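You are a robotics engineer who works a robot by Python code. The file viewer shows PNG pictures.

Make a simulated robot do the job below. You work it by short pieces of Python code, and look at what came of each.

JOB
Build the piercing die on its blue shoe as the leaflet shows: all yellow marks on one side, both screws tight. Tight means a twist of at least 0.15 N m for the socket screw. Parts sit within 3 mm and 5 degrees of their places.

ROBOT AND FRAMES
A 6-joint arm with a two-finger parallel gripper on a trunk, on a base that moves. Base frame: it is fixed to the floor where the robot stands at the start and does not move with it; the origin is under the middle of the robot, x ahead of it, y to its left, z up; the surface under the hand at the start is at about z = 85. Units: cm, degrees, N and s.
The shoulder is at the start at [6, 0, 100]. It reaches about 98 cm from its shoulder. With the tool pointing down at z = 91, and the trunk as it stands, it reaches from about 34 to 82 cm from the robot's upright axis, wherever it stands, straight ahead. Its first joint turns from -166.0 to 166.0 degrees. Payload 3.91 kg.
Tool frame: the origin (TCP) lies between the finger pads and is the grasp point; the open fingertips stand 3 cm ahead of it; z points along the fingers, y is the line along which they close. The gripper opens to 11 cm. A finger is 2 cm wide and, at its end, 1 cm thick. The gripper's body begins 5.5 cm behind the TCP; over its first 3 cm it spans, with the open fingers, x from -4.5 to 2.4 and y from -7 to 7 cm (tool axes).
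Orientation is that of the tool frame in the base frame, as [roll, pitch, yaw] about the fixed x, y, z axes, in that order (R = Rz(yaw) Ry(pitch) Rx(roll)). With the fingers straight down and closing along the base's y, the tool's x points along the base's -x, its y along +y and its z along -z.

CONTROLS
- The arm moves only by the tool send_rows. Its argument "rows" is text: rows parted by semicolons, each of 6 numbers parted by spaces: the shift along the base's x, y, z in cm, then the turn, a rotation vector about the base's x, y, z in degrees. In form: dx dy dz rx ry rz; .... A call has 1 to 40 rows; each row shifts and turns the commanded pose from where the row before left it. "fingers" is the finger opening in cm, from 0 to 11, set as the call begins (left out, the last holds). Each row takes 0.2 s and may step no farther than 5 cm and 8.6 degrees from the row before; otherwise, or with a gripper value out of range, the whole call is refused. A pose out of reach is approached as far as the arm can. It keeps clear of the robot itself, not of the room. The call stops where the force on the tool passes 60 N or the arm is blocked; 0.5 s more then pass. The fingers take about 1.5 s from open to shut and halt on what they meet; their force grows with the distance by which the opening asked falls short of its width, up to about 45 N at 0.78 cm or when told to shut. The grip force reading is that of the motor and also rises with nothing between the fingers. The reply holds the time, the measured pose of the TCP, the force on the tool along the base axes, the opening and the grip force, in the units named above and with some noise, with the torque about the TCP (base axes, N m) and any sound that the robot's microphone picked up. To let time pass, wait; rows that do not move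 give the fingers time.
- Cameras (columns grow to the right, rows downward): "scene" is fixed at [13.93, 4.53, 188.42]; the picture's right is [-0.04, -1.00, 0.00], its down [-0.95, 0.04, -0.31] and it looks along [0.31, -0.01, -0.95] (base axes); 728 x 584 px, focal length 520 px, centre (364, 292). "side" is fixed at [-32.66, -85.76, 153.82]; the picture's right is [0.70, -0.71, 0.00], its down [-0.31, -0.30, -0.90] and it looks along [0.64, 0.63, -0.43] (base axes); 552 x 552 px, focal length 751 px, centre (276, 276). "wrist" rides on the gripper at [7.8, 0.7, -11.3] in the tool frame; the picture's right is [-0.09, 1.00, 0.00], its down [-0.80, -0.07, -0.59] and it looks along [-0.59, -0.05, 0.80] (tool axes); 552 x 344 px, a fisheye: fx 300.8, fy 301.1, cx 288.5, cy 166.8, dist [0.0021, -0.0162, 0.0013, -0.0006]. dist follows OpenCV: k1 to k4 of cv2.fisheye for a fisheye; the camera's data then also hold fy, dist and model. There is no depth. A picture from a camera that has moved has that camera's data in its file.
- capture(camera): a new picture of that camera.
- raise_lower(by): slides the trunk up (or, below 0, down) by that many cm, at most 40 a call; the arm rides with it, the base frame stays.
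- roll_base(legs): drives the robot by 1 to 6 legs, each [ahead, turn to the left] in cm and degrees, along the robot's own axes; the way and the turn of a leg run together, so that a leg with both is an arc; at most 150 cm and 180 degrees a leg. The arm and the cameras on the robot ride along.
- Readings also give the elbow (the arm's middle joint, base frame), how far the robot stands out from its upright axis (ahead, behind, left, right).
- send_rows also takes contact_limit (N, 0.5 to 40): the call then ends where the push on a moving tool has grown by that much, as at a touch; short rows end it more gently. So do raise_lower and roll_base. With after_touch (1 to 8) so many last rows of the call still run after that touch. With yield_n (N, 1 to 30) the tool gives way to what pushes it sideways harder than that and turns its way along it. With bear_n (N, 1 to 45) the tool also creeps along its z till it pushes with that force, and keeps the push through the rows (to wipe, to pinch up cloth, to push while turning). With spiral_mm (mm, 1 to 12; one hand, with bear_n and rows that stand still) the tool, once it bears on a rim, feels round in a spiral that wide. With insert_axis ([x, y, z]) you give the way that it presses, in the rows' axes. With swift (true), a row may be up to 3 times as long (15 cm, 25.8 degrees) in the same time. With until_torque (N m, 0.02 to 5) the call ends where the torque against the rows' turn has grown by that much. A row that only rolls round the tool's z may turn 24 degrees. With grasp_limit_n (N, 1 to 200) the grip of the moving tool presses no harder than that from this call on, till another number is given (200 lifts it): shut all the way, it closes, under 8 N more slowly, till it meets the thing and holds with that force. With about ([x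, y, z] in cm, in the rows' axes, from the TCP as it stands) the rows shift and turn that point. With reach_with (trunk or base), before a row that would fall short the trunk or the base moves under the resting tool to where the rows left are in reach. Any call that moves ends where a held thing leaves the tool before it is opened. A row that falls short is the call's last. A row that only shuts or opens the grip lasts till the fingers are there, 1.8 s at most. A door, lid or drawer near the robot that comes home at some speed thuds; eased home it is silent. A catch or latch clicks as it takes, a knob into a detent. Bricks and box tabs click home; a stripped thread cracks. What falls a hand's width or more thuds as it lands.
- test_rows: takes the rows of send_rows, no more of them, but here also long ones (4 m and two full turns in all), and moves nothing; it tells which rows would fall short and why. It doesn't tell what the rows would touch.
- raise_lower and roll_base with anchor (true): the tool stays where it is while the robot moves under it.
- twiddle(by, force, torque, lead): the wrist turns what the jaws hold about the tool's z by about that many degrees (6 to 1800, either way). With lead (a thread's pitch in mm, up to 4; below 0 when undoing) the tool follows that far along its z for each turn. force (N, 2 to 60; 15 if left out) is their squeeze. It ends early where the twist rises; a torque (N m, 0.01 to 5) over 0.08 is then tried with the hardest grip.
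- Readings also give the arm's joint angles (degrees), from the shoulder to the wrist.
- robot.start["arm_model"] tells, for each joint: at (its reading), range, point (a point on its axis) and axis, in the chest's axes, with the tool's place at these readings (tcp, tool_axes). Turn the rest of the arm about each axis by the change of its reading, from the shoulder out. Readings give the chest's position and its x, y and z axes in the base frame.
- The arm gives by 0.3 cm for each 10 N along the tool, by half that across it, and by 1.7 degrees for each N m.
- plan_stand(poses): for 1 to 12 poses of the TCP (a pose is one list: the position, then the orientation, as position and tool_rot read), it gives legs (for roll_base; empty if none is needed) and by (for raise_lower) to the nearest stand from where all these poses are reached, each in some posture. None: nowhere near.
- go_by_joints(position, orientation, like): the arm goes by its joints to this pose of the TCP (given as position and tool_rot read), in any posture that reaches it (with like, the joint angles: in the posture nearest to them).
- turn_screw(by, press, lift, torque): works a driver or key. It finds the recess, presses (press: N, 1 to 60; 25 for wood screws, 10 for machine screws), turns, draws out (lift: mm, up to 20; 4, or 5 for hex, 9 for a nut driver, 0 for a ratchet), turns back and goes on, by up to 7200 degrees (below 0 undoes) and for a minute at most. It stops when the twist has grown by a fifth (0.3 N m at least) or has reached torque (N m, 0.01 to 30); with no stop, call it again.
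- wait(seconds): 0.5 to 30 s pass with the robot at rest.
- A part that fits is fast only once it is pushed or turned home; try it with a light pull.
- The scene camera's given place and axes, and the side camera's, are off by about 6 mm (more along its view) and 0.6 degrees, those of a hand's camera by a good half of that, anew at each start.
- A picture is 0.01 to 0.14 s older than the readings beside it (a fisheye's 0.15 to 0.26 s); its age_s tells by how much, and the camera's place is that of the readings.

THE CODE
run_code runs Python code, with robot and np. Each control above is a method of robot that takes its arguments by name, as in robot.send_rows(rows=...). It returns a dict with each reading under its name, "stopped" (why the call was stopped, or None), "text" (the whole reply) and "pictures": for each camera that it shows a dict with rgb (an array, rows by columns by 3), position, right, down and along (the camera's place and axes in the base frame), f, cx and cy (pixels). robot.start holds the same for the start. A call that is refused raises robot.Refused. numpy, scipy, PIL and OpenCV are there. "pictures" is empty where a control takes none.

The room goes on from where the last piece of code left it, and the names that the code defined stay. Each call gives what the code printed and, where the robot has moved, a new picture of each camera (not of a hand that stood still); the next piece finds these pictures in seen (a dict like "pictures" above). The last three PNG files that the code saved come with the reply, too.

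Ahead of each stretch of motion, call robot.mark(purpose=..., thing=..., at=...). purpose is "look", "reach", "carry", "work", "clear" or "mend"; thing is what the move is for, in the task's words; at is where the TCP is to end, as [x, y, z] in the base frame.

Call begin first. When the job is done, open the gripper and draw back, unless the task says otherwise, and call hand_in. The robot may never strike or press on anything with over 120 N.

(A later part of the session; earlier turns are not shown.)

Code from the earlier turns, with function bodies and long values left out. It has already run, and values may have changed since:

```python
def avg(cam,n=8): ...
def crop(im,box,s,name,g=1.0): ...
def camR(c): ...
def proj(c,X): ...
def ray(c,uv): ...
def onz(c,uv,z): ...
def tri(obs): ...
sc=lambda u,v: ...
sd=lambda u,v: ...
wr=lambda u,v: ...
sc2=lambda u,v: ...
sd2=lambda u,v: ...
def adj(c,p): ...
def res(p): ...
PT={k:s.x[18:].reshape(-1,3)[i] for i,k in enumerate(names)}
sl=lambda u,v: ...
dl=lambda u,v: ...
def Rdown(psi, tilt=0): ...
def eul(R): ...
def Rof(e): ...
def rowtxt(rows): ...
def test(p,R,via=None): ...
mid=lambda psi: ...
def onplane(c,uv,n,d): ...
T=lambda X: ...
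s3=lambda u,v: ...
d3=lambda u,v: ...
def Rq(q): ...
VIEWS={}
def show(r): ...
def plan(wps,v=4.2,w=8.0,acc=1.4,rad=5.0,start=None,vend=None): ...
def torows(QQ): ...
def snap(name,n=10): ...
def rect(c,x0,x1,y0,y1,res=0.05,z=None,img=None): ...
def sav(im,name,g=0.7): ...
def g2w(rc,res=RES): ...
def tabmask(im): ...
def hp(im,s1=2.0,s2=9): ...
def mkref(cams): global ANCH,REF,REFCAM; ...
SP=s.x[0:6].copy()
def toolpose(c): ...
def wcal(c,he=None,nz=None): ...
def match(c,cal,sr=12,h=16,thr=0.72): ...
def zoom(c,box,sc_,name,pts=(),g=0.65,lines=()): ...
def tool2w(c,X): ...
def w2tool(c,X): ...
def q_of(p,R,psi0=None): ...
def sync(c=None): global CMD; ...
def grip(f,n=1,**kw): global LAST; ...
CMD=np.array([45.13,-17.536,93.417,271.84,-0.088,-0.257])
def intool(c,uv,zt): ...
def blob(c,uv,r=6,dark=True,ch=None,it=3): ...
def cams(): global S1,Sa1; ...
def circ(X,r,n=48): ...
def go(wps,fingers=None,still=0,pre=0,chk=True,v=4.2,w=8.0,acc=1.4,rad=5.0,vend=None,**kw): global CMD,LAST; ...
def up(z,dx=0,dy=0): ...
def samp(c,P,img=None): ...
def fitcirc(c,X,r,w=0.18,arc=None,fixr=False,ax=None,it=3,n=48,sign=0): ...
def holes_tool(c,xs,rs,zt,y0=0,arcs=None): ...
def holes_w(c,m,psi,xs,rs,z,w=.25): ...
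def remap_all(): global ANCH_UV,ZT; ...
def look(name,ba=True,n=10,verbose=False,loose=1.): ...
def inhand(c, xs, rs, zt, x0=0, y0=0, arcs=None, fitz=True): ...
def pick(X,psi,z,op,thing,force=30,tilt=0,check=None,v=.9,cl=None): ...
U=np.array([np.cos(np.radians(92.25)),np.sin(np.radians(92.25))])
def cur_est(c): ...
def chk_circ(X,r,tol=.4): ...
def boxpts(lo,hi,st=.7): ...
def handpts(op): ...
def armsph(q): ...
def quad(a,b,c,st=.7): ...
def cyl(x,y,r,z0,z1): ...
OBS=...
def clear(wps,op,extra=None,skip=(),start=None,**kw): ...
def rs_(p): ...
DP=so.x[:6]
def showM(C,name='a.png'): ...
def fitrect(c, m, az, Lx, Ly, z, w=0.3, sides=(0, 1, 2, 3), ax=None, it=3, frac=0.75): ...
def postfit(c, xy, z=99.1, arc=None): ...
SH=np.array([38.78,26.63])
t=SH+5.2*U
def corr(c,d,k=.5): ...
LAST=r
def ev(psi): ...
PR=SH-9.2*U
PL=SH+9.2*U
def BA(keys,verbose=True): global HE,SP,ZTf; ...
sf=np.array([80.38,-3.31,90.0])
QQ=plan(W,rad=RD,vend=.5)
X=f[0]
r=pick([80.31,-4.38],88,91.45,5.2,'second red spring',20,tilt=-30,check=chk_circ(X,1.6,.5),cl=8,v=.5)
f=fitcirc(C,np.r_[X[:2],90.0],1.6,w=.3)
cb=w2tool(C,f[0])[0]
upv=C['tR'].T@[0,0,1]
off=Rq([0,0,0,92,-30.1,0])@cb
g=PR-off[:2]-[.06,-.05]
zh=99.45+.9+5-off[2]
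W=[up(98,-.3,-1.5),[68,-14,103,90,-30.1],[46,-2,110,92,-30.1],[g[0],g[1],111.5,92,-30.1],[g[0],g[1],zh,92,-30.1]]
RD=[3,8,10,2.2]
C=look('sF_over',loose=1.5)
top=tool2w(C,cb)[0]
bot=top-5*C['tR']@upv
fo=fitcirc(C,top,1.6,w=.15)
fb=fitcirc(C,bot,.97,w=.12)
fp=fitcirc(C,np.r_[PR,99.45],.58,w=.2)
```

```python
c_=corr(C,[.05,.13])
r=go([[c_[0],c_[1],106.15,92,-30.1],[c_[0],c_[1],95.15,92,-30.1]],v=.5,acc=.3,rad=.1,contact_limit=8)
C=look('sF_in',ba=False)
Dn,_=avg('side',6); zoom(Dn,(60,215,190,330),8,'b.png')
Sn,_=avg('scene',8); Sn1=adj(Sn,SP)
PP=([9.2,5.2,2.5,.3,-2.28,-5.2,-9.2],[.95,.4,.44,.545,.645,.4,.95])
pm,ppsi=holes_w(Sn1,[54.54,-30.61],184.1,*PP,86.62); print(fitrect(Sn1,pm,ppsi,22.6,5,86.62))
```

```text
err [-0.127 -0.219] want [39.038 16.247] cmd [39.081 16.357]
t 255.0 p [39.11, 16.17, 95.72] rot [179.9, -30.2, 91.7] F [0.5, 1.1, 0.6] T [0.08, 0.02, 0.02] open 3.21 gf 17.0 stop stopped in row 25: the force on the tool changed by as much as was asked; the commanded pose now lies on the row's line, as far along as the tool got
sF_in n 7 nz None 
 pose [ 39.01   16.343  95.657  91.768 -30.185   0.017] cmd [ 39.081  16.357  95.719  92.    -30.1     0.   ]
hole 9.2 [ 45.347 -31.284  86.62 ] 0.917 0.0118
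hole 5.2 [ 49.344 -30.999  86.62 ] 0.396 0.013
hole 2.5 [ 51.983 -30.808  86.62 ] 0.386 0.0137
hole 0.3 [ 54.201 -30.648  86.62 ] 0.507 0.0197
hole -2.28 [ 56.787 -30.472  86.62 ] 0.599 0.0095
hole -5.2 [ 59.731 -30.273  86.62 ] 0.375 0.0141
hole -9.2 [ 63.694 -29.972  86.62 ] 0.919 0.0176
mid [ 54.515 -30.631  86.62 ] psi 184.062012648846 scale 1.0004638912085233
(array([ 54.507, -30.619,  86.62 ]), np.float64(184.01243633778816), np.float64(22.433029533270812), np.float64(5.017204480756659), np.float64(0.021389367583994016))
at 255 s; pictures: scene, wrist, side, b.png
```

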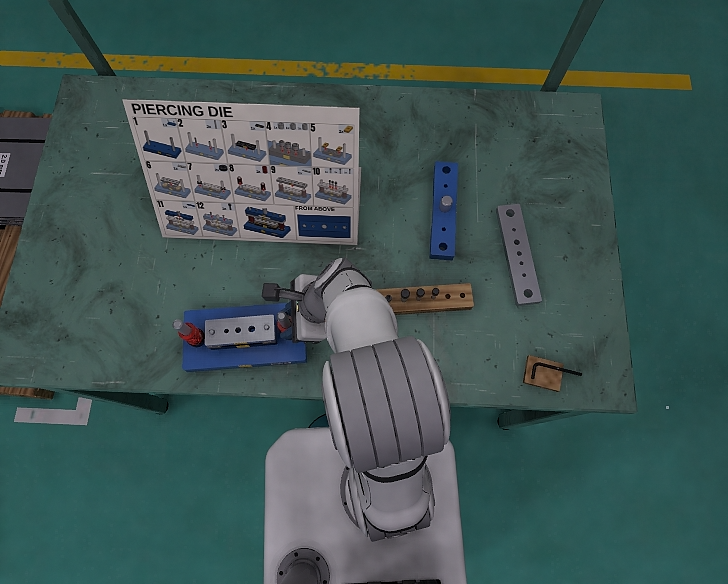

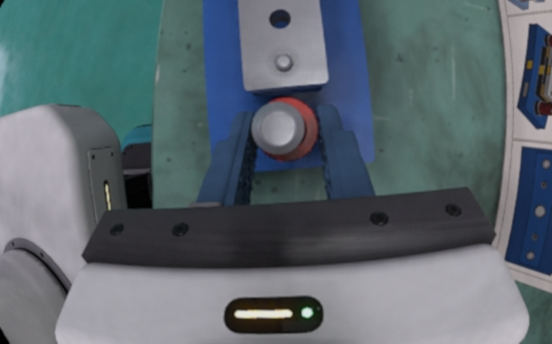

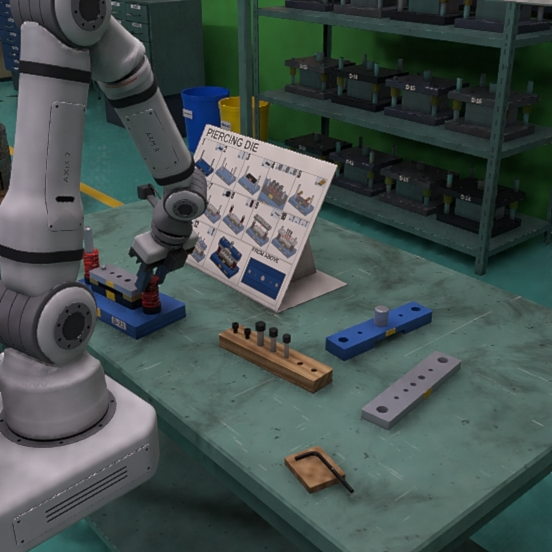

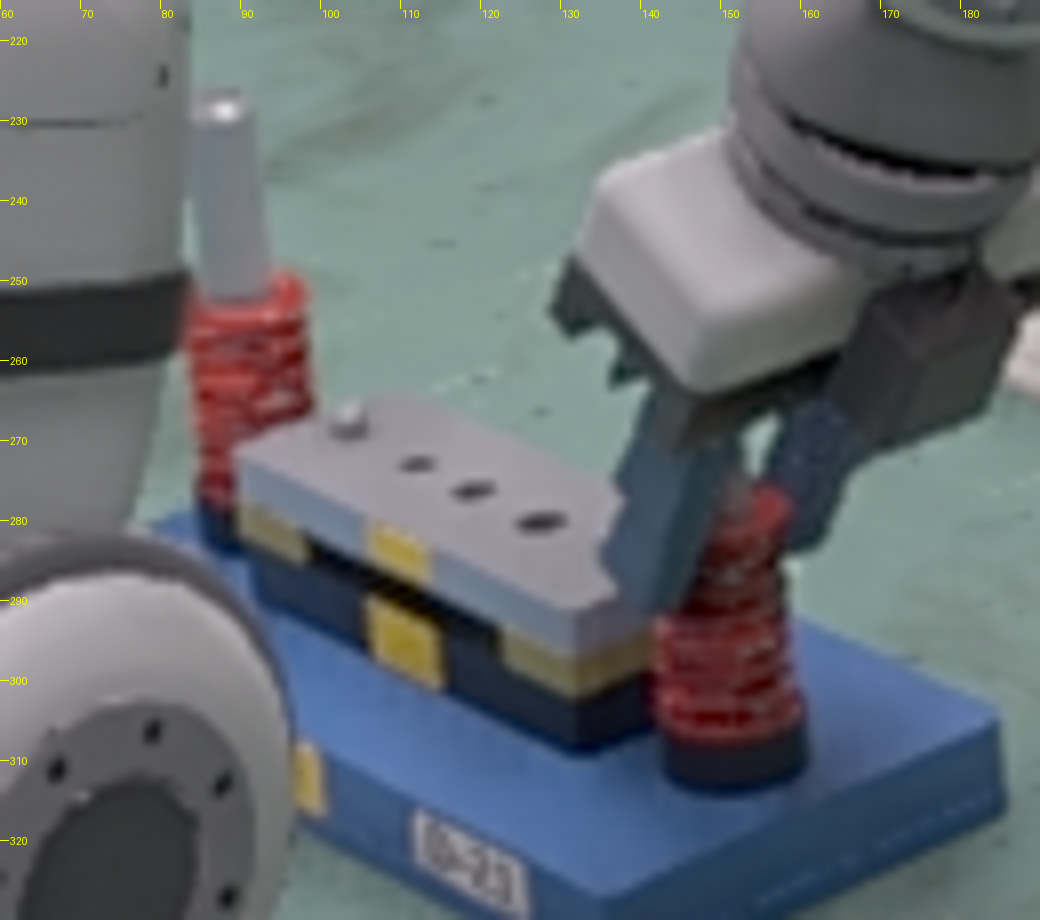

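```python
robot.mark(purpose='clear',thing='second red spring',at=[39,12,103])
grip(5.0)
W=[up(103,.2,-3.6),[pm[0]-2,pm[1]+6,101,175,-3],[pm[0],pm[1],96,ppsi,0],[pm[0],pm[1],92.3,ppsi,0]]; RD=[4,6,2]
clear(W,7.2,rad=RD)
robot.mark(purpose='reach',thing='punch plate',at=[pm[0],pm[1],88.3])
go(W,rad=RD,vend=.5,still=3,fingers=7.2)
C=look('pp_pre'); PP=([9.2,5.2,2.5,.3,-2.28,-5.2,-9.2],[.93,.39,.39,.5,.6,.39,.93])
m,psi=holes_w(C,pm,ppsi,PP[0][1:6],PP[1][1:6],86.6); zoom(C,(180,0,400,220),5,'a.png')
```

```text
t 255.5 p [39.13, 16.12, 95.67] rot [179.9, -30.2, 91.7] F [0.0, 0.4, 0.4] T [-0.01, 0.0, -0.01] open 5.02 gf 0.1 stop None
{'postR': '2.6 hand at 0.00', 'dowels': '2.5 hand at 0.00'} D 31.9..55.7 rows 18 minz 89.3
t 260.4 p [54.72, -30.82, 92.44] rot [179.9, -0.2, -176.1] F [0.2, -0.2, -0.1] T [-0.02, 0.04, -0.03] open 7.2 gf 0.1 stop None
scene [ 0.084 -0.593  0.162 -0.032 -0.151 -0.06 ] zt 85.022 HE [-0.129  0.097 -0.08   0.029 -0.048  0.011]
pp_pre n 14 nz [-0.028  0.056 -0.027  0.085 -0.024 -0.026] 
 pose [ 54.7   -30.718  92.291 184.028  -0.221   0.044] cmd [ 54.515 -30.631  92.3   184.062   0.      0.   ]
hole 5.2 [ 49.335 -31.001  86.6  ] 0.394 0.0023
hole 2.5 [ 52.033 -30.819  86.6  ] 0.405 0.0042
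hole 0.3 [ 54.234 -30.654  86.6  ] 0.507 0.0053
hole -2.28 [ 56.817 -30.481  86.6  ] 0.607 0.0036
hole -5.2 [ 59.71  -30.274  86.6  ] 0.385 0.005
mid [ 54.53  -30.639  86.6  ] psi 184.01255758135318 scale 1.0005814138708737
at 260 s; pictures: scene, wrist, side, a.png
```

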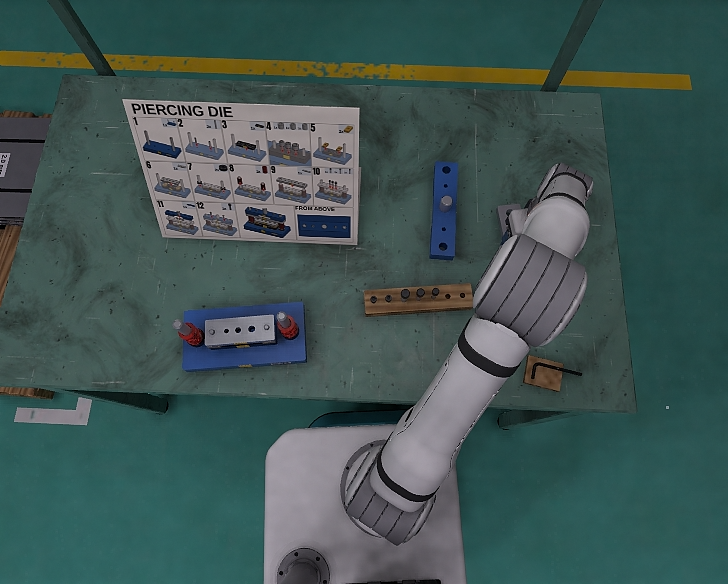

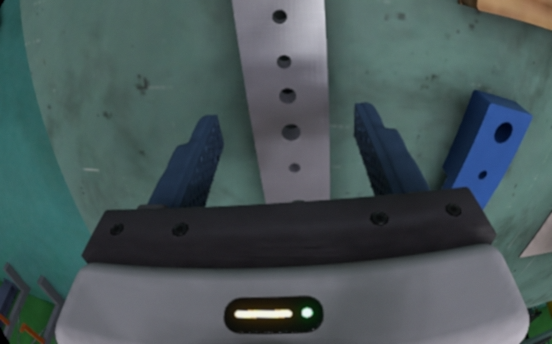

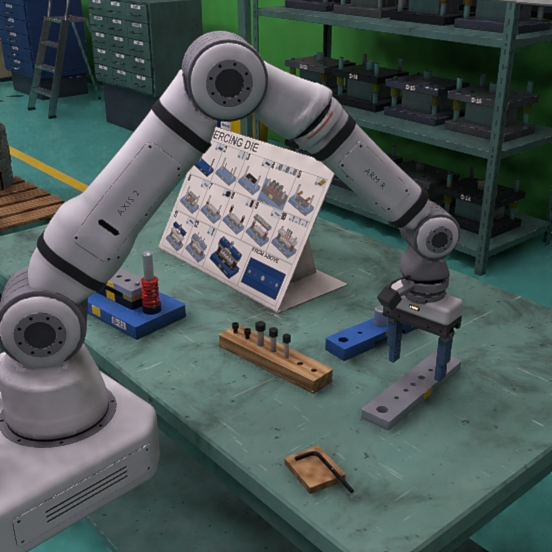

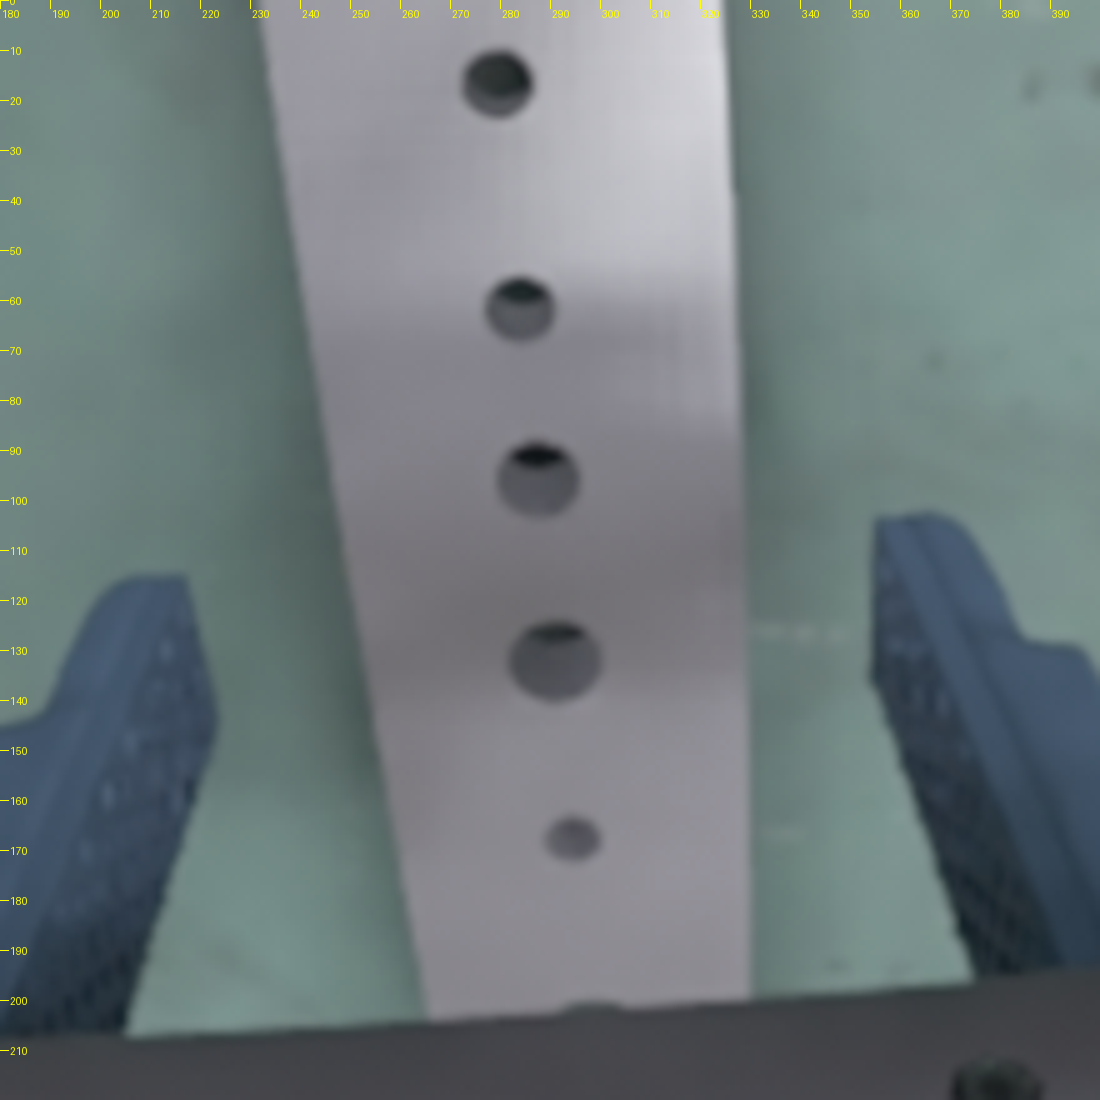

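```python
r=pick([54.42,-30.57],184.05,88.25,7.2,'punch plate',200,check=chk_circ(np.array([54.234,-30.654,86.6]),.505),cl=8,v=.5)
assert 4.7<r['opening']<5.2
C=look('pp_grip',ba=False)
cen,yaw=inhand(C,PP[0][1:5],PP[1][1:5],1.7); upv=C['tR'].T@[0,0,1]; print(upv)
g=SH-cen[0]*U-[.06,-.04]
W=[up(99,-.5,0),[42,0,109,120],[g[0],g[1]-2,108.5,93],[g[0],g[1],106.5,92.3],[g[0],g[1],103.7,92.3]]; RD=[5,10,1.5,1]
clear(W,5,extra=boxpts([-11.2,-2.5,1.7],[11.2,2.5,3.3]),rad=RD)
robot.mark(purpose='carry',thing='punch plate',at=[SH[0],SH[1],97.6])
go(W,rad=RD,v=3.5,w=7,acc=.9,vend=.35,still=3)
C=look('pp_over'); cen2,yaw2=inhand(C,PP[0][1:5],PP[1][1:5],cen[2],cen[0],cen[1],fitz=False)
zoom(C,(160,0,420,220),5,'a.png',g=.6)
Dn,_=avg('side',6); Dn1=adj(Dn,DP); ends=[tool2w(C,cen2+[x,0,0])[0] for x in(9.2,-9.2)]
zoom(Dn1,(60,200,190,300),9,'b.png',pts=[proj(Dn1,e_)[0] for e_ in ends])
Sn,_=avg('scene',6); Sn1=adj(Sn,SP); zoom(Sn1,(150,290,320,380),7,'c.png',pts=[proj(Sn1,e_)[0] for e_ in ends])
print(ends,PL,PR)
```

```text
t 262.7 p [54.53, -30.85, 88.07] rot [179.9, -0.1, -176.1] F [-0.3, -0.1, 0.0] T [0.0, 0.03, -0.02] open 7.2 gf 0.1 stop None
check [ 54.066 -30.662  86.6  ] 0.5065561673908707 0.0028793041613738857
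t 263.9 p [54.53, -30.82, 88.09] rot [179.9, -0.2, -176.1] F [-0.6, 1.2, -0.6] T [0.28, 0.16, -0.2] open 4.99 gf 44.7 stop None
pp_grip n 11 nz None 
 pose [ 54.497 -30.734  88.137 184.003  -0.391  -0.015] cmd [ 54.42 -30.57  88.25 184.05   0.     0.  ]
[[ 5.191  0.021  1.495  0.401  0.002]
 [ 2.494  0.021  1.495  0.41   0.004]
 [ 0.304  0.017  1.495  0.514  0.003]
 [-2.292  0.015  1.495  0.614  0.005]]
centre -0.006 0.017 top z 1.495 yaw -0.05
[ 0.007  0.    -1.   ]
{'postR': '1.2 hand at 0.98', 'postL': '1.2 hand at 0.98'} D 40.6..55.3 rows 21 minz 85.0
t 270.2 p [38.77, 26.6, 103.71] rot [179.8, -0.2, 92.3] F [0.1, 0.7, -12.4] T [0.02, -0.01, -0.01] open 4.99 gf 44.9 stop None
scene [ 0.076 -0.596  0.159 -0.031 -0.155 -0.06 ] zt 85.023 HE [-0.128  0.097 -0.08   0.026 -0.049  0.009]
pp_over n 9 nz [ 0.055  0.065 -0.009  0.011 -0.02   0.033] 
 pose [ 38.716  26.629 103.592  92.358  -0.21   -0.142] cmd [ 38.72   26.676 103.7    92.3     0.      0.   ]
[[ 5.193  0.024  1.495  0.405  0.002]
 [ 2.5    0.022  1.495  0.413  0.002]
 [ 0.301  0.016  1.495  0.509  0.003]
 [-2.309  0.011  1.495  0.602  0.005]]
centre -0.013 0.015 top z 1.495 yaw -0.11
[array([ 38.357,  35.814, 102.131]), array([ 39.113,  17.43 , 102.064])] [38.419 35.823] [39.141 17.437]
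at 270 s; pictures: scene, wrist, side, a.png, b.png, c.png
```

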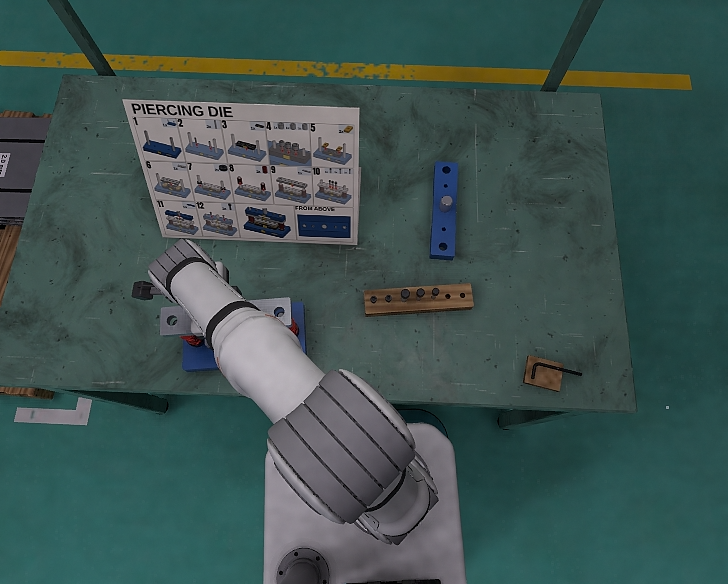

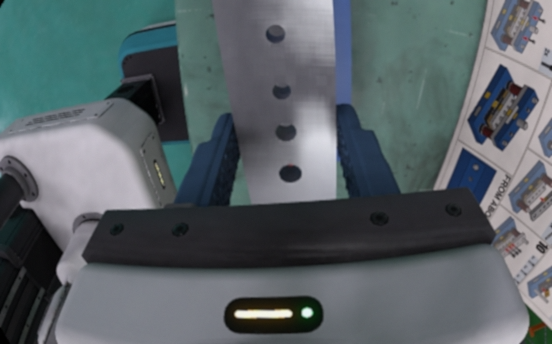

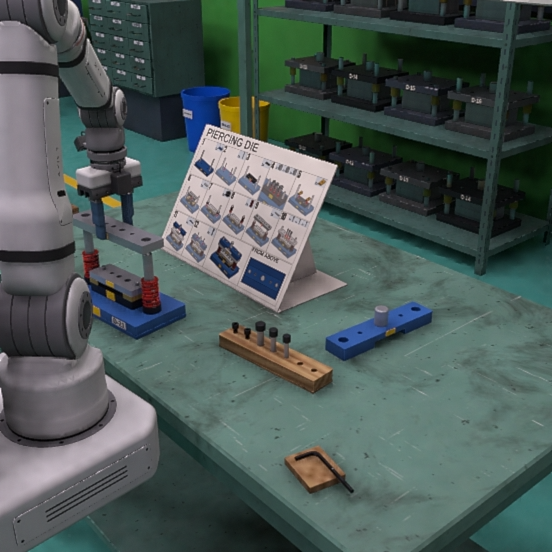

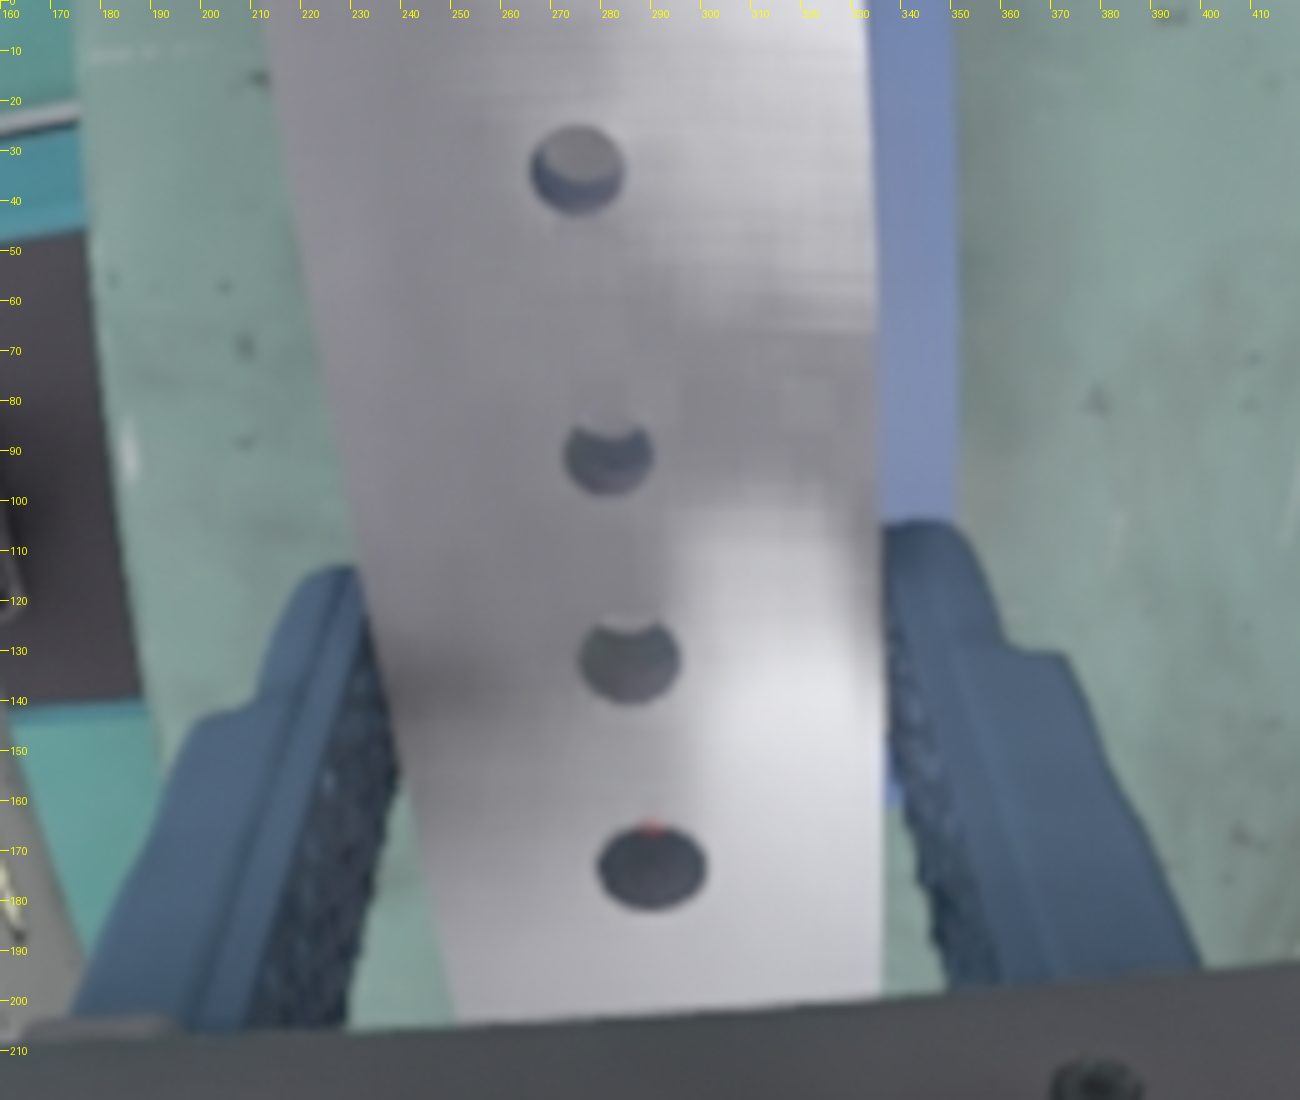

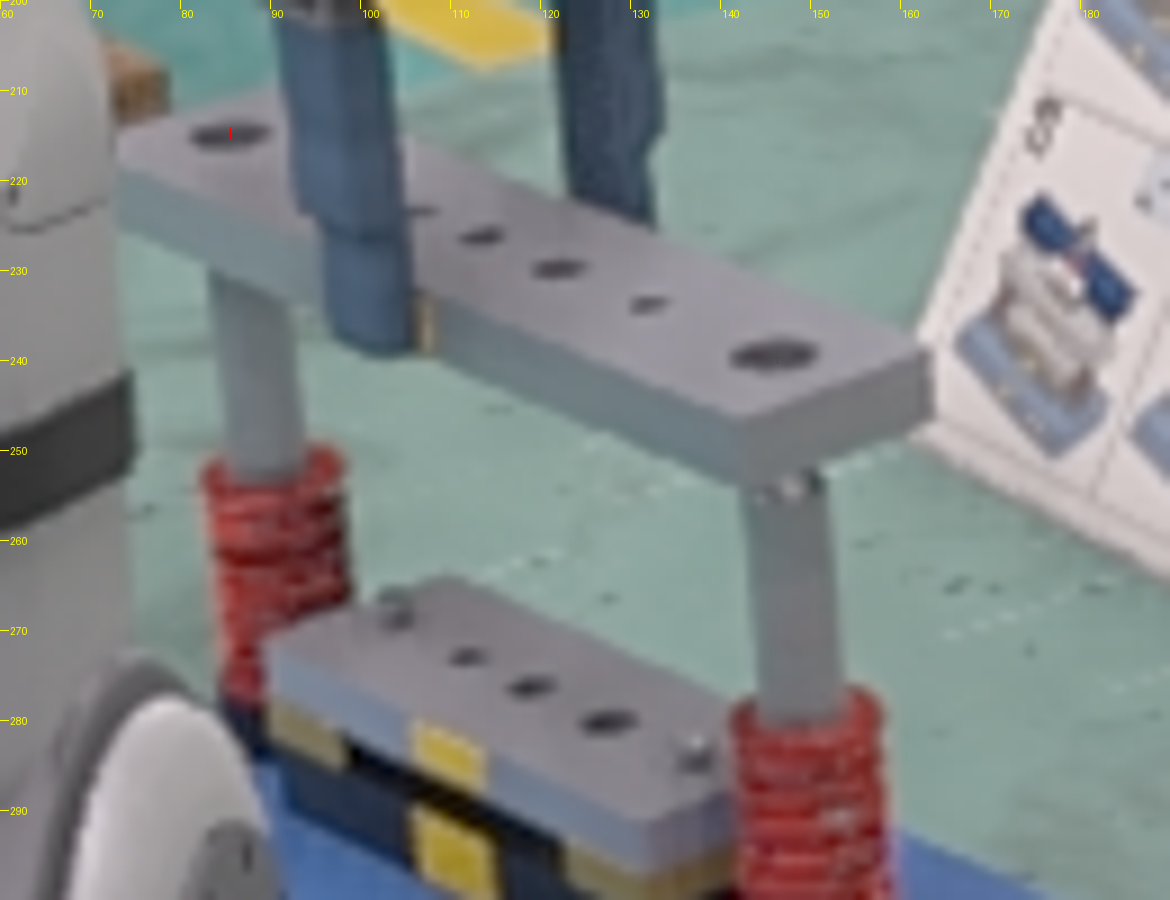

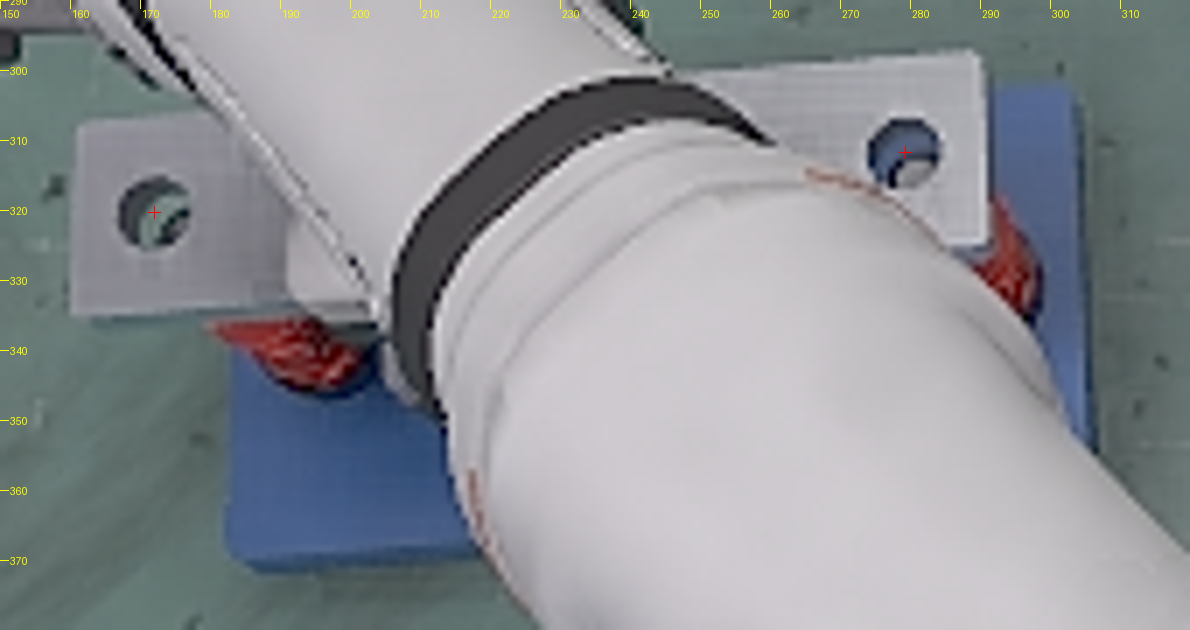

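```python
c_=corr(C,[.04,.015])
r=go([[c_[0],c_[1],103.1,92.3],[c_[0],c_[1],96.7,92.3]],v=.4,acc=.3,rad=.1,contact_limit=10)
C=look('pp_in',ba=False)
Dn,_=avg('side',6); zoom(Dn,(60,215,190,330),8,'b.png')
```

```text
err [ 0.018 -0.059] want [38.777 26.632] cmd [38.749 26.661]
t 274.6 p [38.82, 26.61, 97.51] rot [-180.0, -0.3, 92.1] F [-5.2, -0.4, -11.2] T [0.12, 0.03, -0.02] open 4.99 gf 45.0 stop stopped in row 19: the force on the tool changed by as much as was asked; the commanded pose now lies on the row's line, as far along as the tool got
pp_in n 8 nz None 
 pose [38.796 26.615 97.428 92.197 -0.159  0.017] cmd [38.749 26.661 97.509 92.3    0.     0.   ]
at 275 s; pictures: scene, wrist, side, b.png
```

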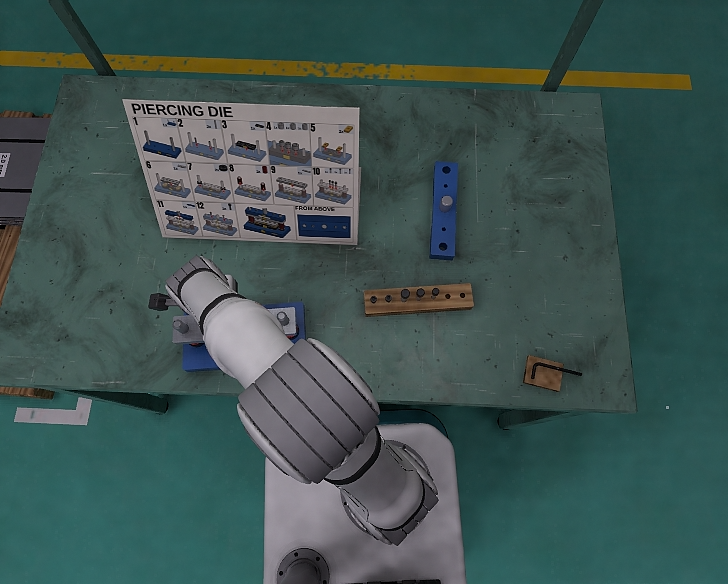

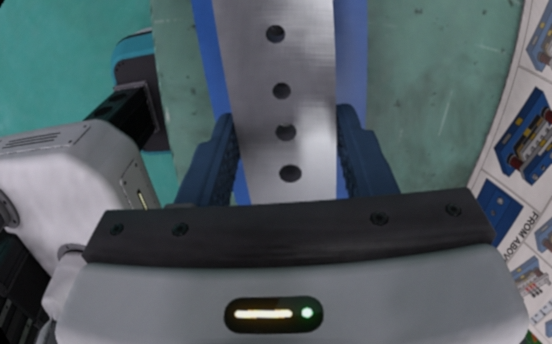

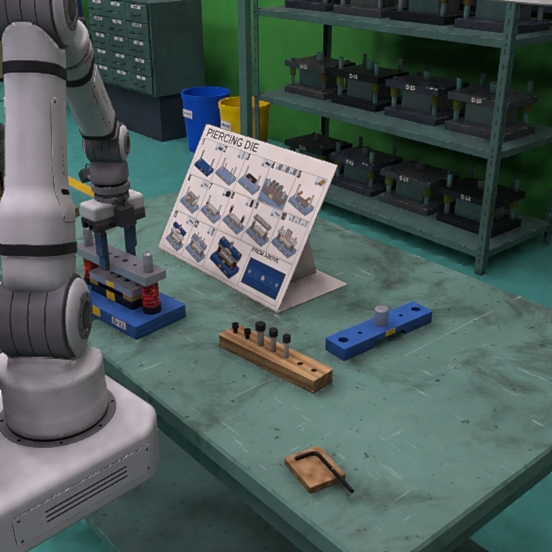

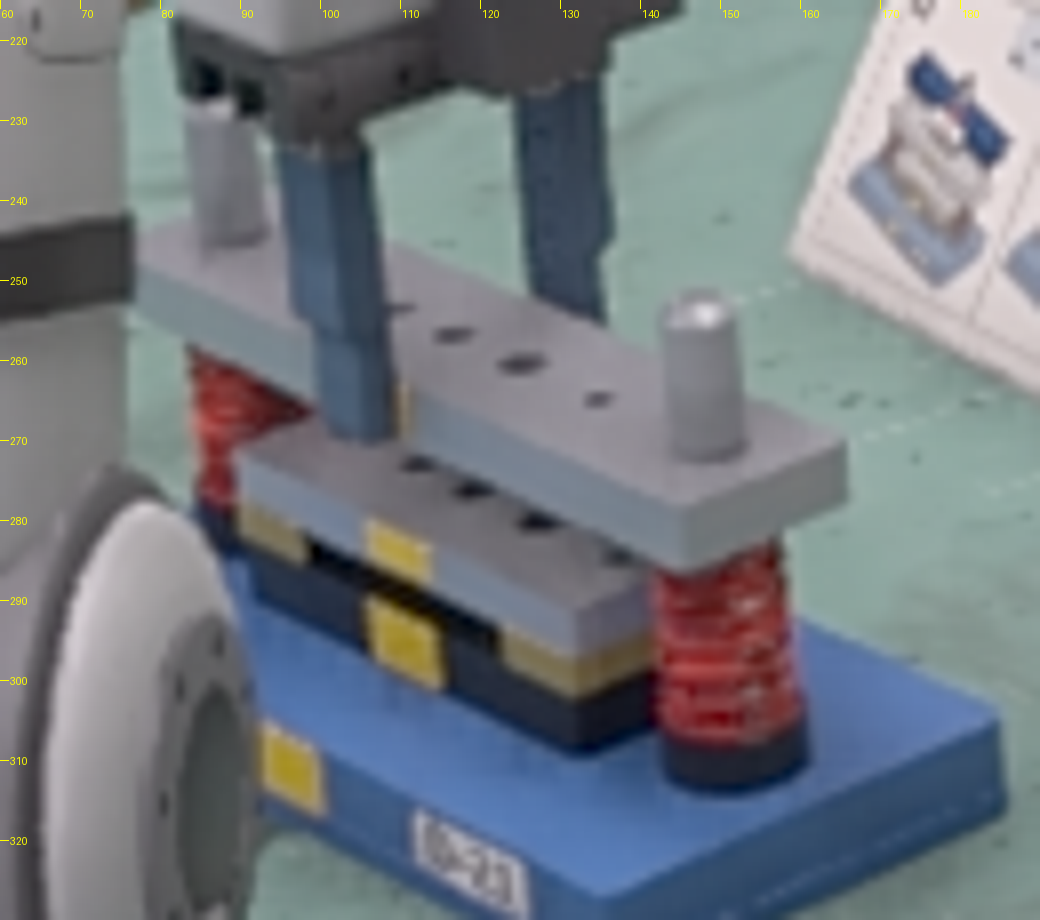

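```python
robot.mark(purpose='clear',thing='punch plate',at=[38.8,26.6,105])
grip(6.4)
C=look('pp_rel'); m,psi=holes_w(C,SH,92.25,PP[0][1:5],PP[1][1:5],95.93)
OBS['dowels']=np.array([np.r_[SH+a*U+b*np.array([U[1],-U[0]]),z] for a in np.linspace(-11.2,11.2,40) for b in np.linspace(-2.5,2.5,11) for z in(92,94.4,95.9)])
pl=np.r_[PT['pL'][:2],91.68]
W=[up(107),[pl[0],pl[1]+3,104,92],[pl[0],pl[1],97.5,92]]; RD=[3.5,4]
clear(W,6.4,rad=RD)
robot.mark(purpose='reach',thing='large punch',at=[pl[0],pl[1],93.8])
go(W,rad=RD,vend=.5,still=3)
C=look('pL_pre')
for k,rr in(('pL',.9),('pM',.8),('pS',.7)): print(fitcirc(C,np.r_[PT[k][:2],91.68],rr,w=.25,arc=(150,390)))
zoom(C,(230,20,340,200),6,'a.png',lines=[proj(C,circ(pl,.9))],g=.5)
```

```text
t 276.1 p [38.81, 26.62, 97.49] rot [179.9, -0.3, 92.1] F [0.1, 0.5, -0.1] T [0.02, 0.01, 0.01] open 6.37 gf 0.1 stop None
scene [ 0.078 -0.597  0.154 -0.031 -0.155 -0.06 ] zt 85.023 HE [-0.128  0.096 -0.08   0.026 -0.047  0.009]
pp_rel n 8 nz [ 0.008  0.083  0.028  0.024 -0.003  0.008] 
 pose [38.797 26.712 97.434 92.208 -0.195 -0.102] cmd [38.749 26.661 97.509 92.3    0.     0.   ]
hole 5.2 [38.546 31.848 95.93 ] 0.399 0.0025
hole 2.5 [38.649 29.158 95.93 ] 0.41 0.0035
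hole 0.3 [38.732 26.957 95.93 ] 0.512 0.0058
hole -2.28 [38.827 24.367 95.93 ] 0.598 0.0031
mid [38.742 26.652 95.93 ] psi 92.15041491631177 scale 1.0009149951217062
{'postR': '3.8 hand at 0.44', 'rack': '3.6 hand at 0.98', 'dowels': '0.7 hand at 0.09'} D 38.3..44.5 rows 14 minz 94.5
t 280.2 p [44.96, -5.68, 97.15] rot [179.9, -0.3, 92.1] F [0.5, -0.5, 0.2] T [0.03, -0.01, -0.01] open 6.37 gf 0.0 stop None
scene [ 0.071 -0.598  0.148 -0.03  -0.158 -0.061] zt 85.023 HE [-0.128  0.096 -0.08   0.026 -0.05   0.01 ]
pL_pre n 23 nz [ 0.058 -0.043  0.037 -0.028 -0.013 -0.01 ] 
 pose [44.931 -5.558 97.281 92.186 -0.232  0.016] cmd [44.845 -5.503 97.5   92.     0.     0.   ]
(array([44.878, -5.523, 91.68 ]), np.float64(0.8726593392321496), np.float64(0.006448766081535051))
(array([44.956, -8.504, 91.68 ]), np.float64(0.7794534388918889), np.float64(0.008878970125696183))
(array([ 45.029, -11.489,  91.68 ]), np.float64(0.6731379315447519), np.float64(0.006407127892015488))
at 280 s; pictures: scene, wrist, side, a.png
```

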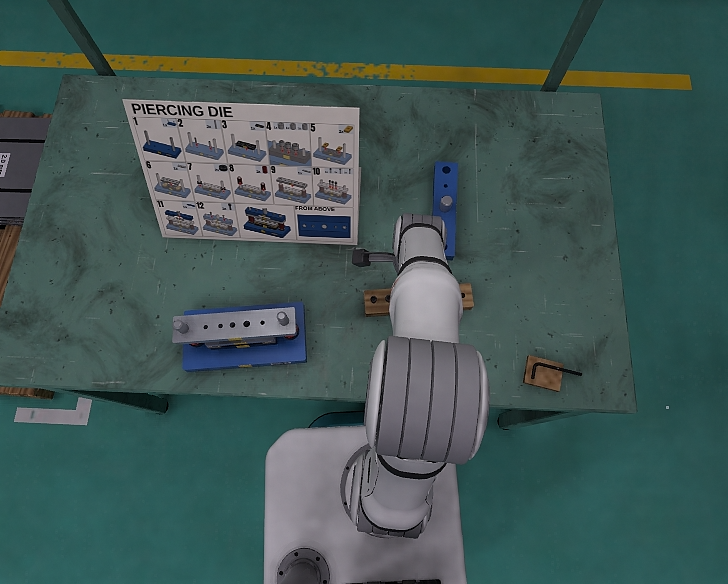

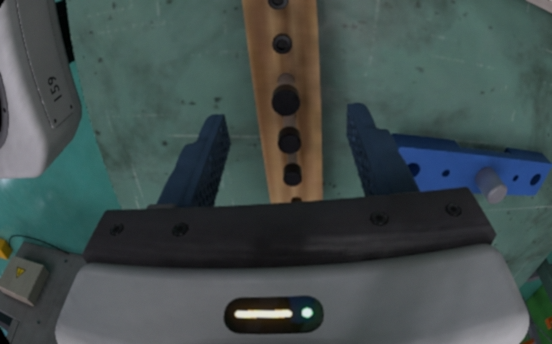

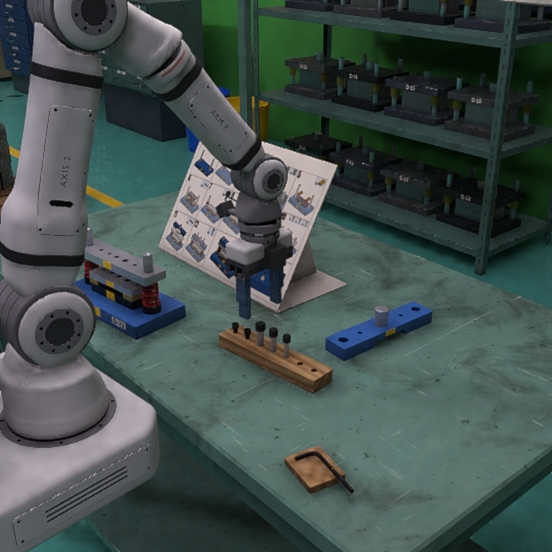

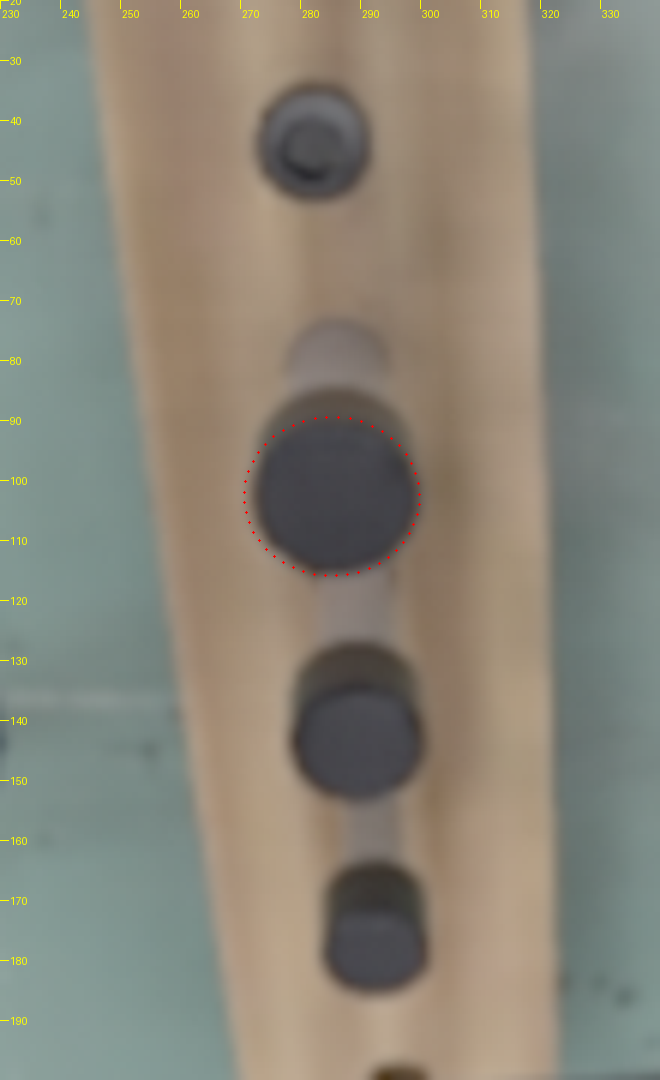

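```python
PC=np.array([38.745,26.65]); UP=ev(92.15)
def chk_head(X,r):
    def f(c):
        Y,rr,e=fitcirc(c,X,r,w=.25,arc=(170,370)); print('check',Y,rr,e); return np.linalg.norm(Y-X)<.45 and abs(rr-r)<.12
    return f
def punch_over(name,X,rh,rs,xh,thing):
    global cb,t,C
    c0=wcal(VIEWS[name+'_pre']); err=cur_est(c0)[:2]-CMD[:2]
    r=pick(X[:2]-.55*err,92,93.78,2*rh+1.8,thing,25,check=chk_head(X,rh),cl=8,v=.5)
    assert abs(r['opening']-2*rh)<.3
    C=look(name+'_grip',ba=False); zt=(LAST['position'][2]+C['tp'][2])/2-X[2]
    f=fitcirc(C,tool2w(C,[0,0,zt])[0],rh,w=.3,arc=(215,325),fixr=True); cb=w2tool(C,f[0])[0]; print(f,cb)
    zoom(C,(250,70,325,170),9,'c.png',lines=[proj(C,circ(f[0],rh)),proj(C,circ(np.r_[f[0][:2],87.35],rs))],g=.5)
    t=PC+xh*UP; g=t-cb[0]*UP-[.05,-.04]
    W=[up(103),[g[0]+2,g[1]-9,111.5,92],[g[0],g[1],109.5,92.15],[g[0],g[1],105.1,92.15]]; RD=[4,7,2]
    clear(W,2*rh,extra=np.c_[np.zeros((10,2)),np.linspace(3,8.4,10)],rad=RD,skip=('rack',))
    robot.mark(purpose='carry',thing=thing,at=[t[0],t[1],99.2])
    go(W,rad=RD,vend=.4,still=3)
    C=look(name+'_over')
    zoom(C,(250,50,325,170),9,'a.png',lines=[proj(C,circ(np.r_[t,95.93],rs+.05)),proj(C,tool2w(C,circ(cb,rh))),proj(C,tool2w(C,circ(cb+[0,0,6.2],rs)))],g=.5)
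    Dn,_=avg('side',6); Dn1=adj(Dn,DP); zoom(Dn1,(95,205,150,275),14,'b.png',pts=[proj(Dn1,np.r_[t,95.93])[0],proj(Dn1,tool2w(C,cb+[0,0,6.2]))[0]])
punch_over('pL',np.array([44.878,-5.523,91.68]),.87,.55,-2.29,'large punch')
```

```text
t 282.5 p [44.84, -5.84, 93.69] rot [179.9, -0.3, 92.1] F [0.4, -0.3, 0.6] T [0.0, 0.0, -0.01] open 3.58 gf 0.0 stop None
check [44.854 -5.579 91.68 ] 0.8619288149169944 0.004345181073903748
t 283.9 p [44.93, -5.73, 93.66] rot [180.0, -0.2, 91.9] F [-1.0, -0.4, 0.5] T [-0.02, 0.03, -0.01] open 1.71 gf 21.3 stop None
pL_grip n 22 nz None 
 pose [44.869 -5.71  93.621 92.003 -0.079  0.123] cmd [44.824 -5.466 93.78  92.     0.     0.   ]
(array([44.877, -5.609, 91.66 ]), 0.87, np.float64(0.010994815056937713)) [0.098 0.015 1.96 ]
{'postR': '3.1 hand at 0.67', 'dowels': '0.8 hand at 0.98'} D 37.2..45.1 rows 14 minz 85.4
t 288.2 p [38.92, 24.04, 104.95] rot [180.0, -0.1, 91.9] F [0.1, 0.7, -0.5] T [0.02, -0.01, -0.03] open 1.71 gf 21.9 stop None
scene [ 0.068 -0.612  0.15  -0.023 -0.16  -0.06 ] zt 85.023 HE [-0.127  0.098 -0.081  0.026 -0.049  0.017]
pL_over n 19 nz [-0.023 -0.031  0.043 -0.028  0.     0.034] 
 pose [ 38.89   24.124 104.937  91.995  -0.172   0.075] cmd [ 38.785  24.303 105.1    92.15    0.      0.   ]
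at 288 s; pictures: scene, wrist, side, c.png, a.png, b.png
```

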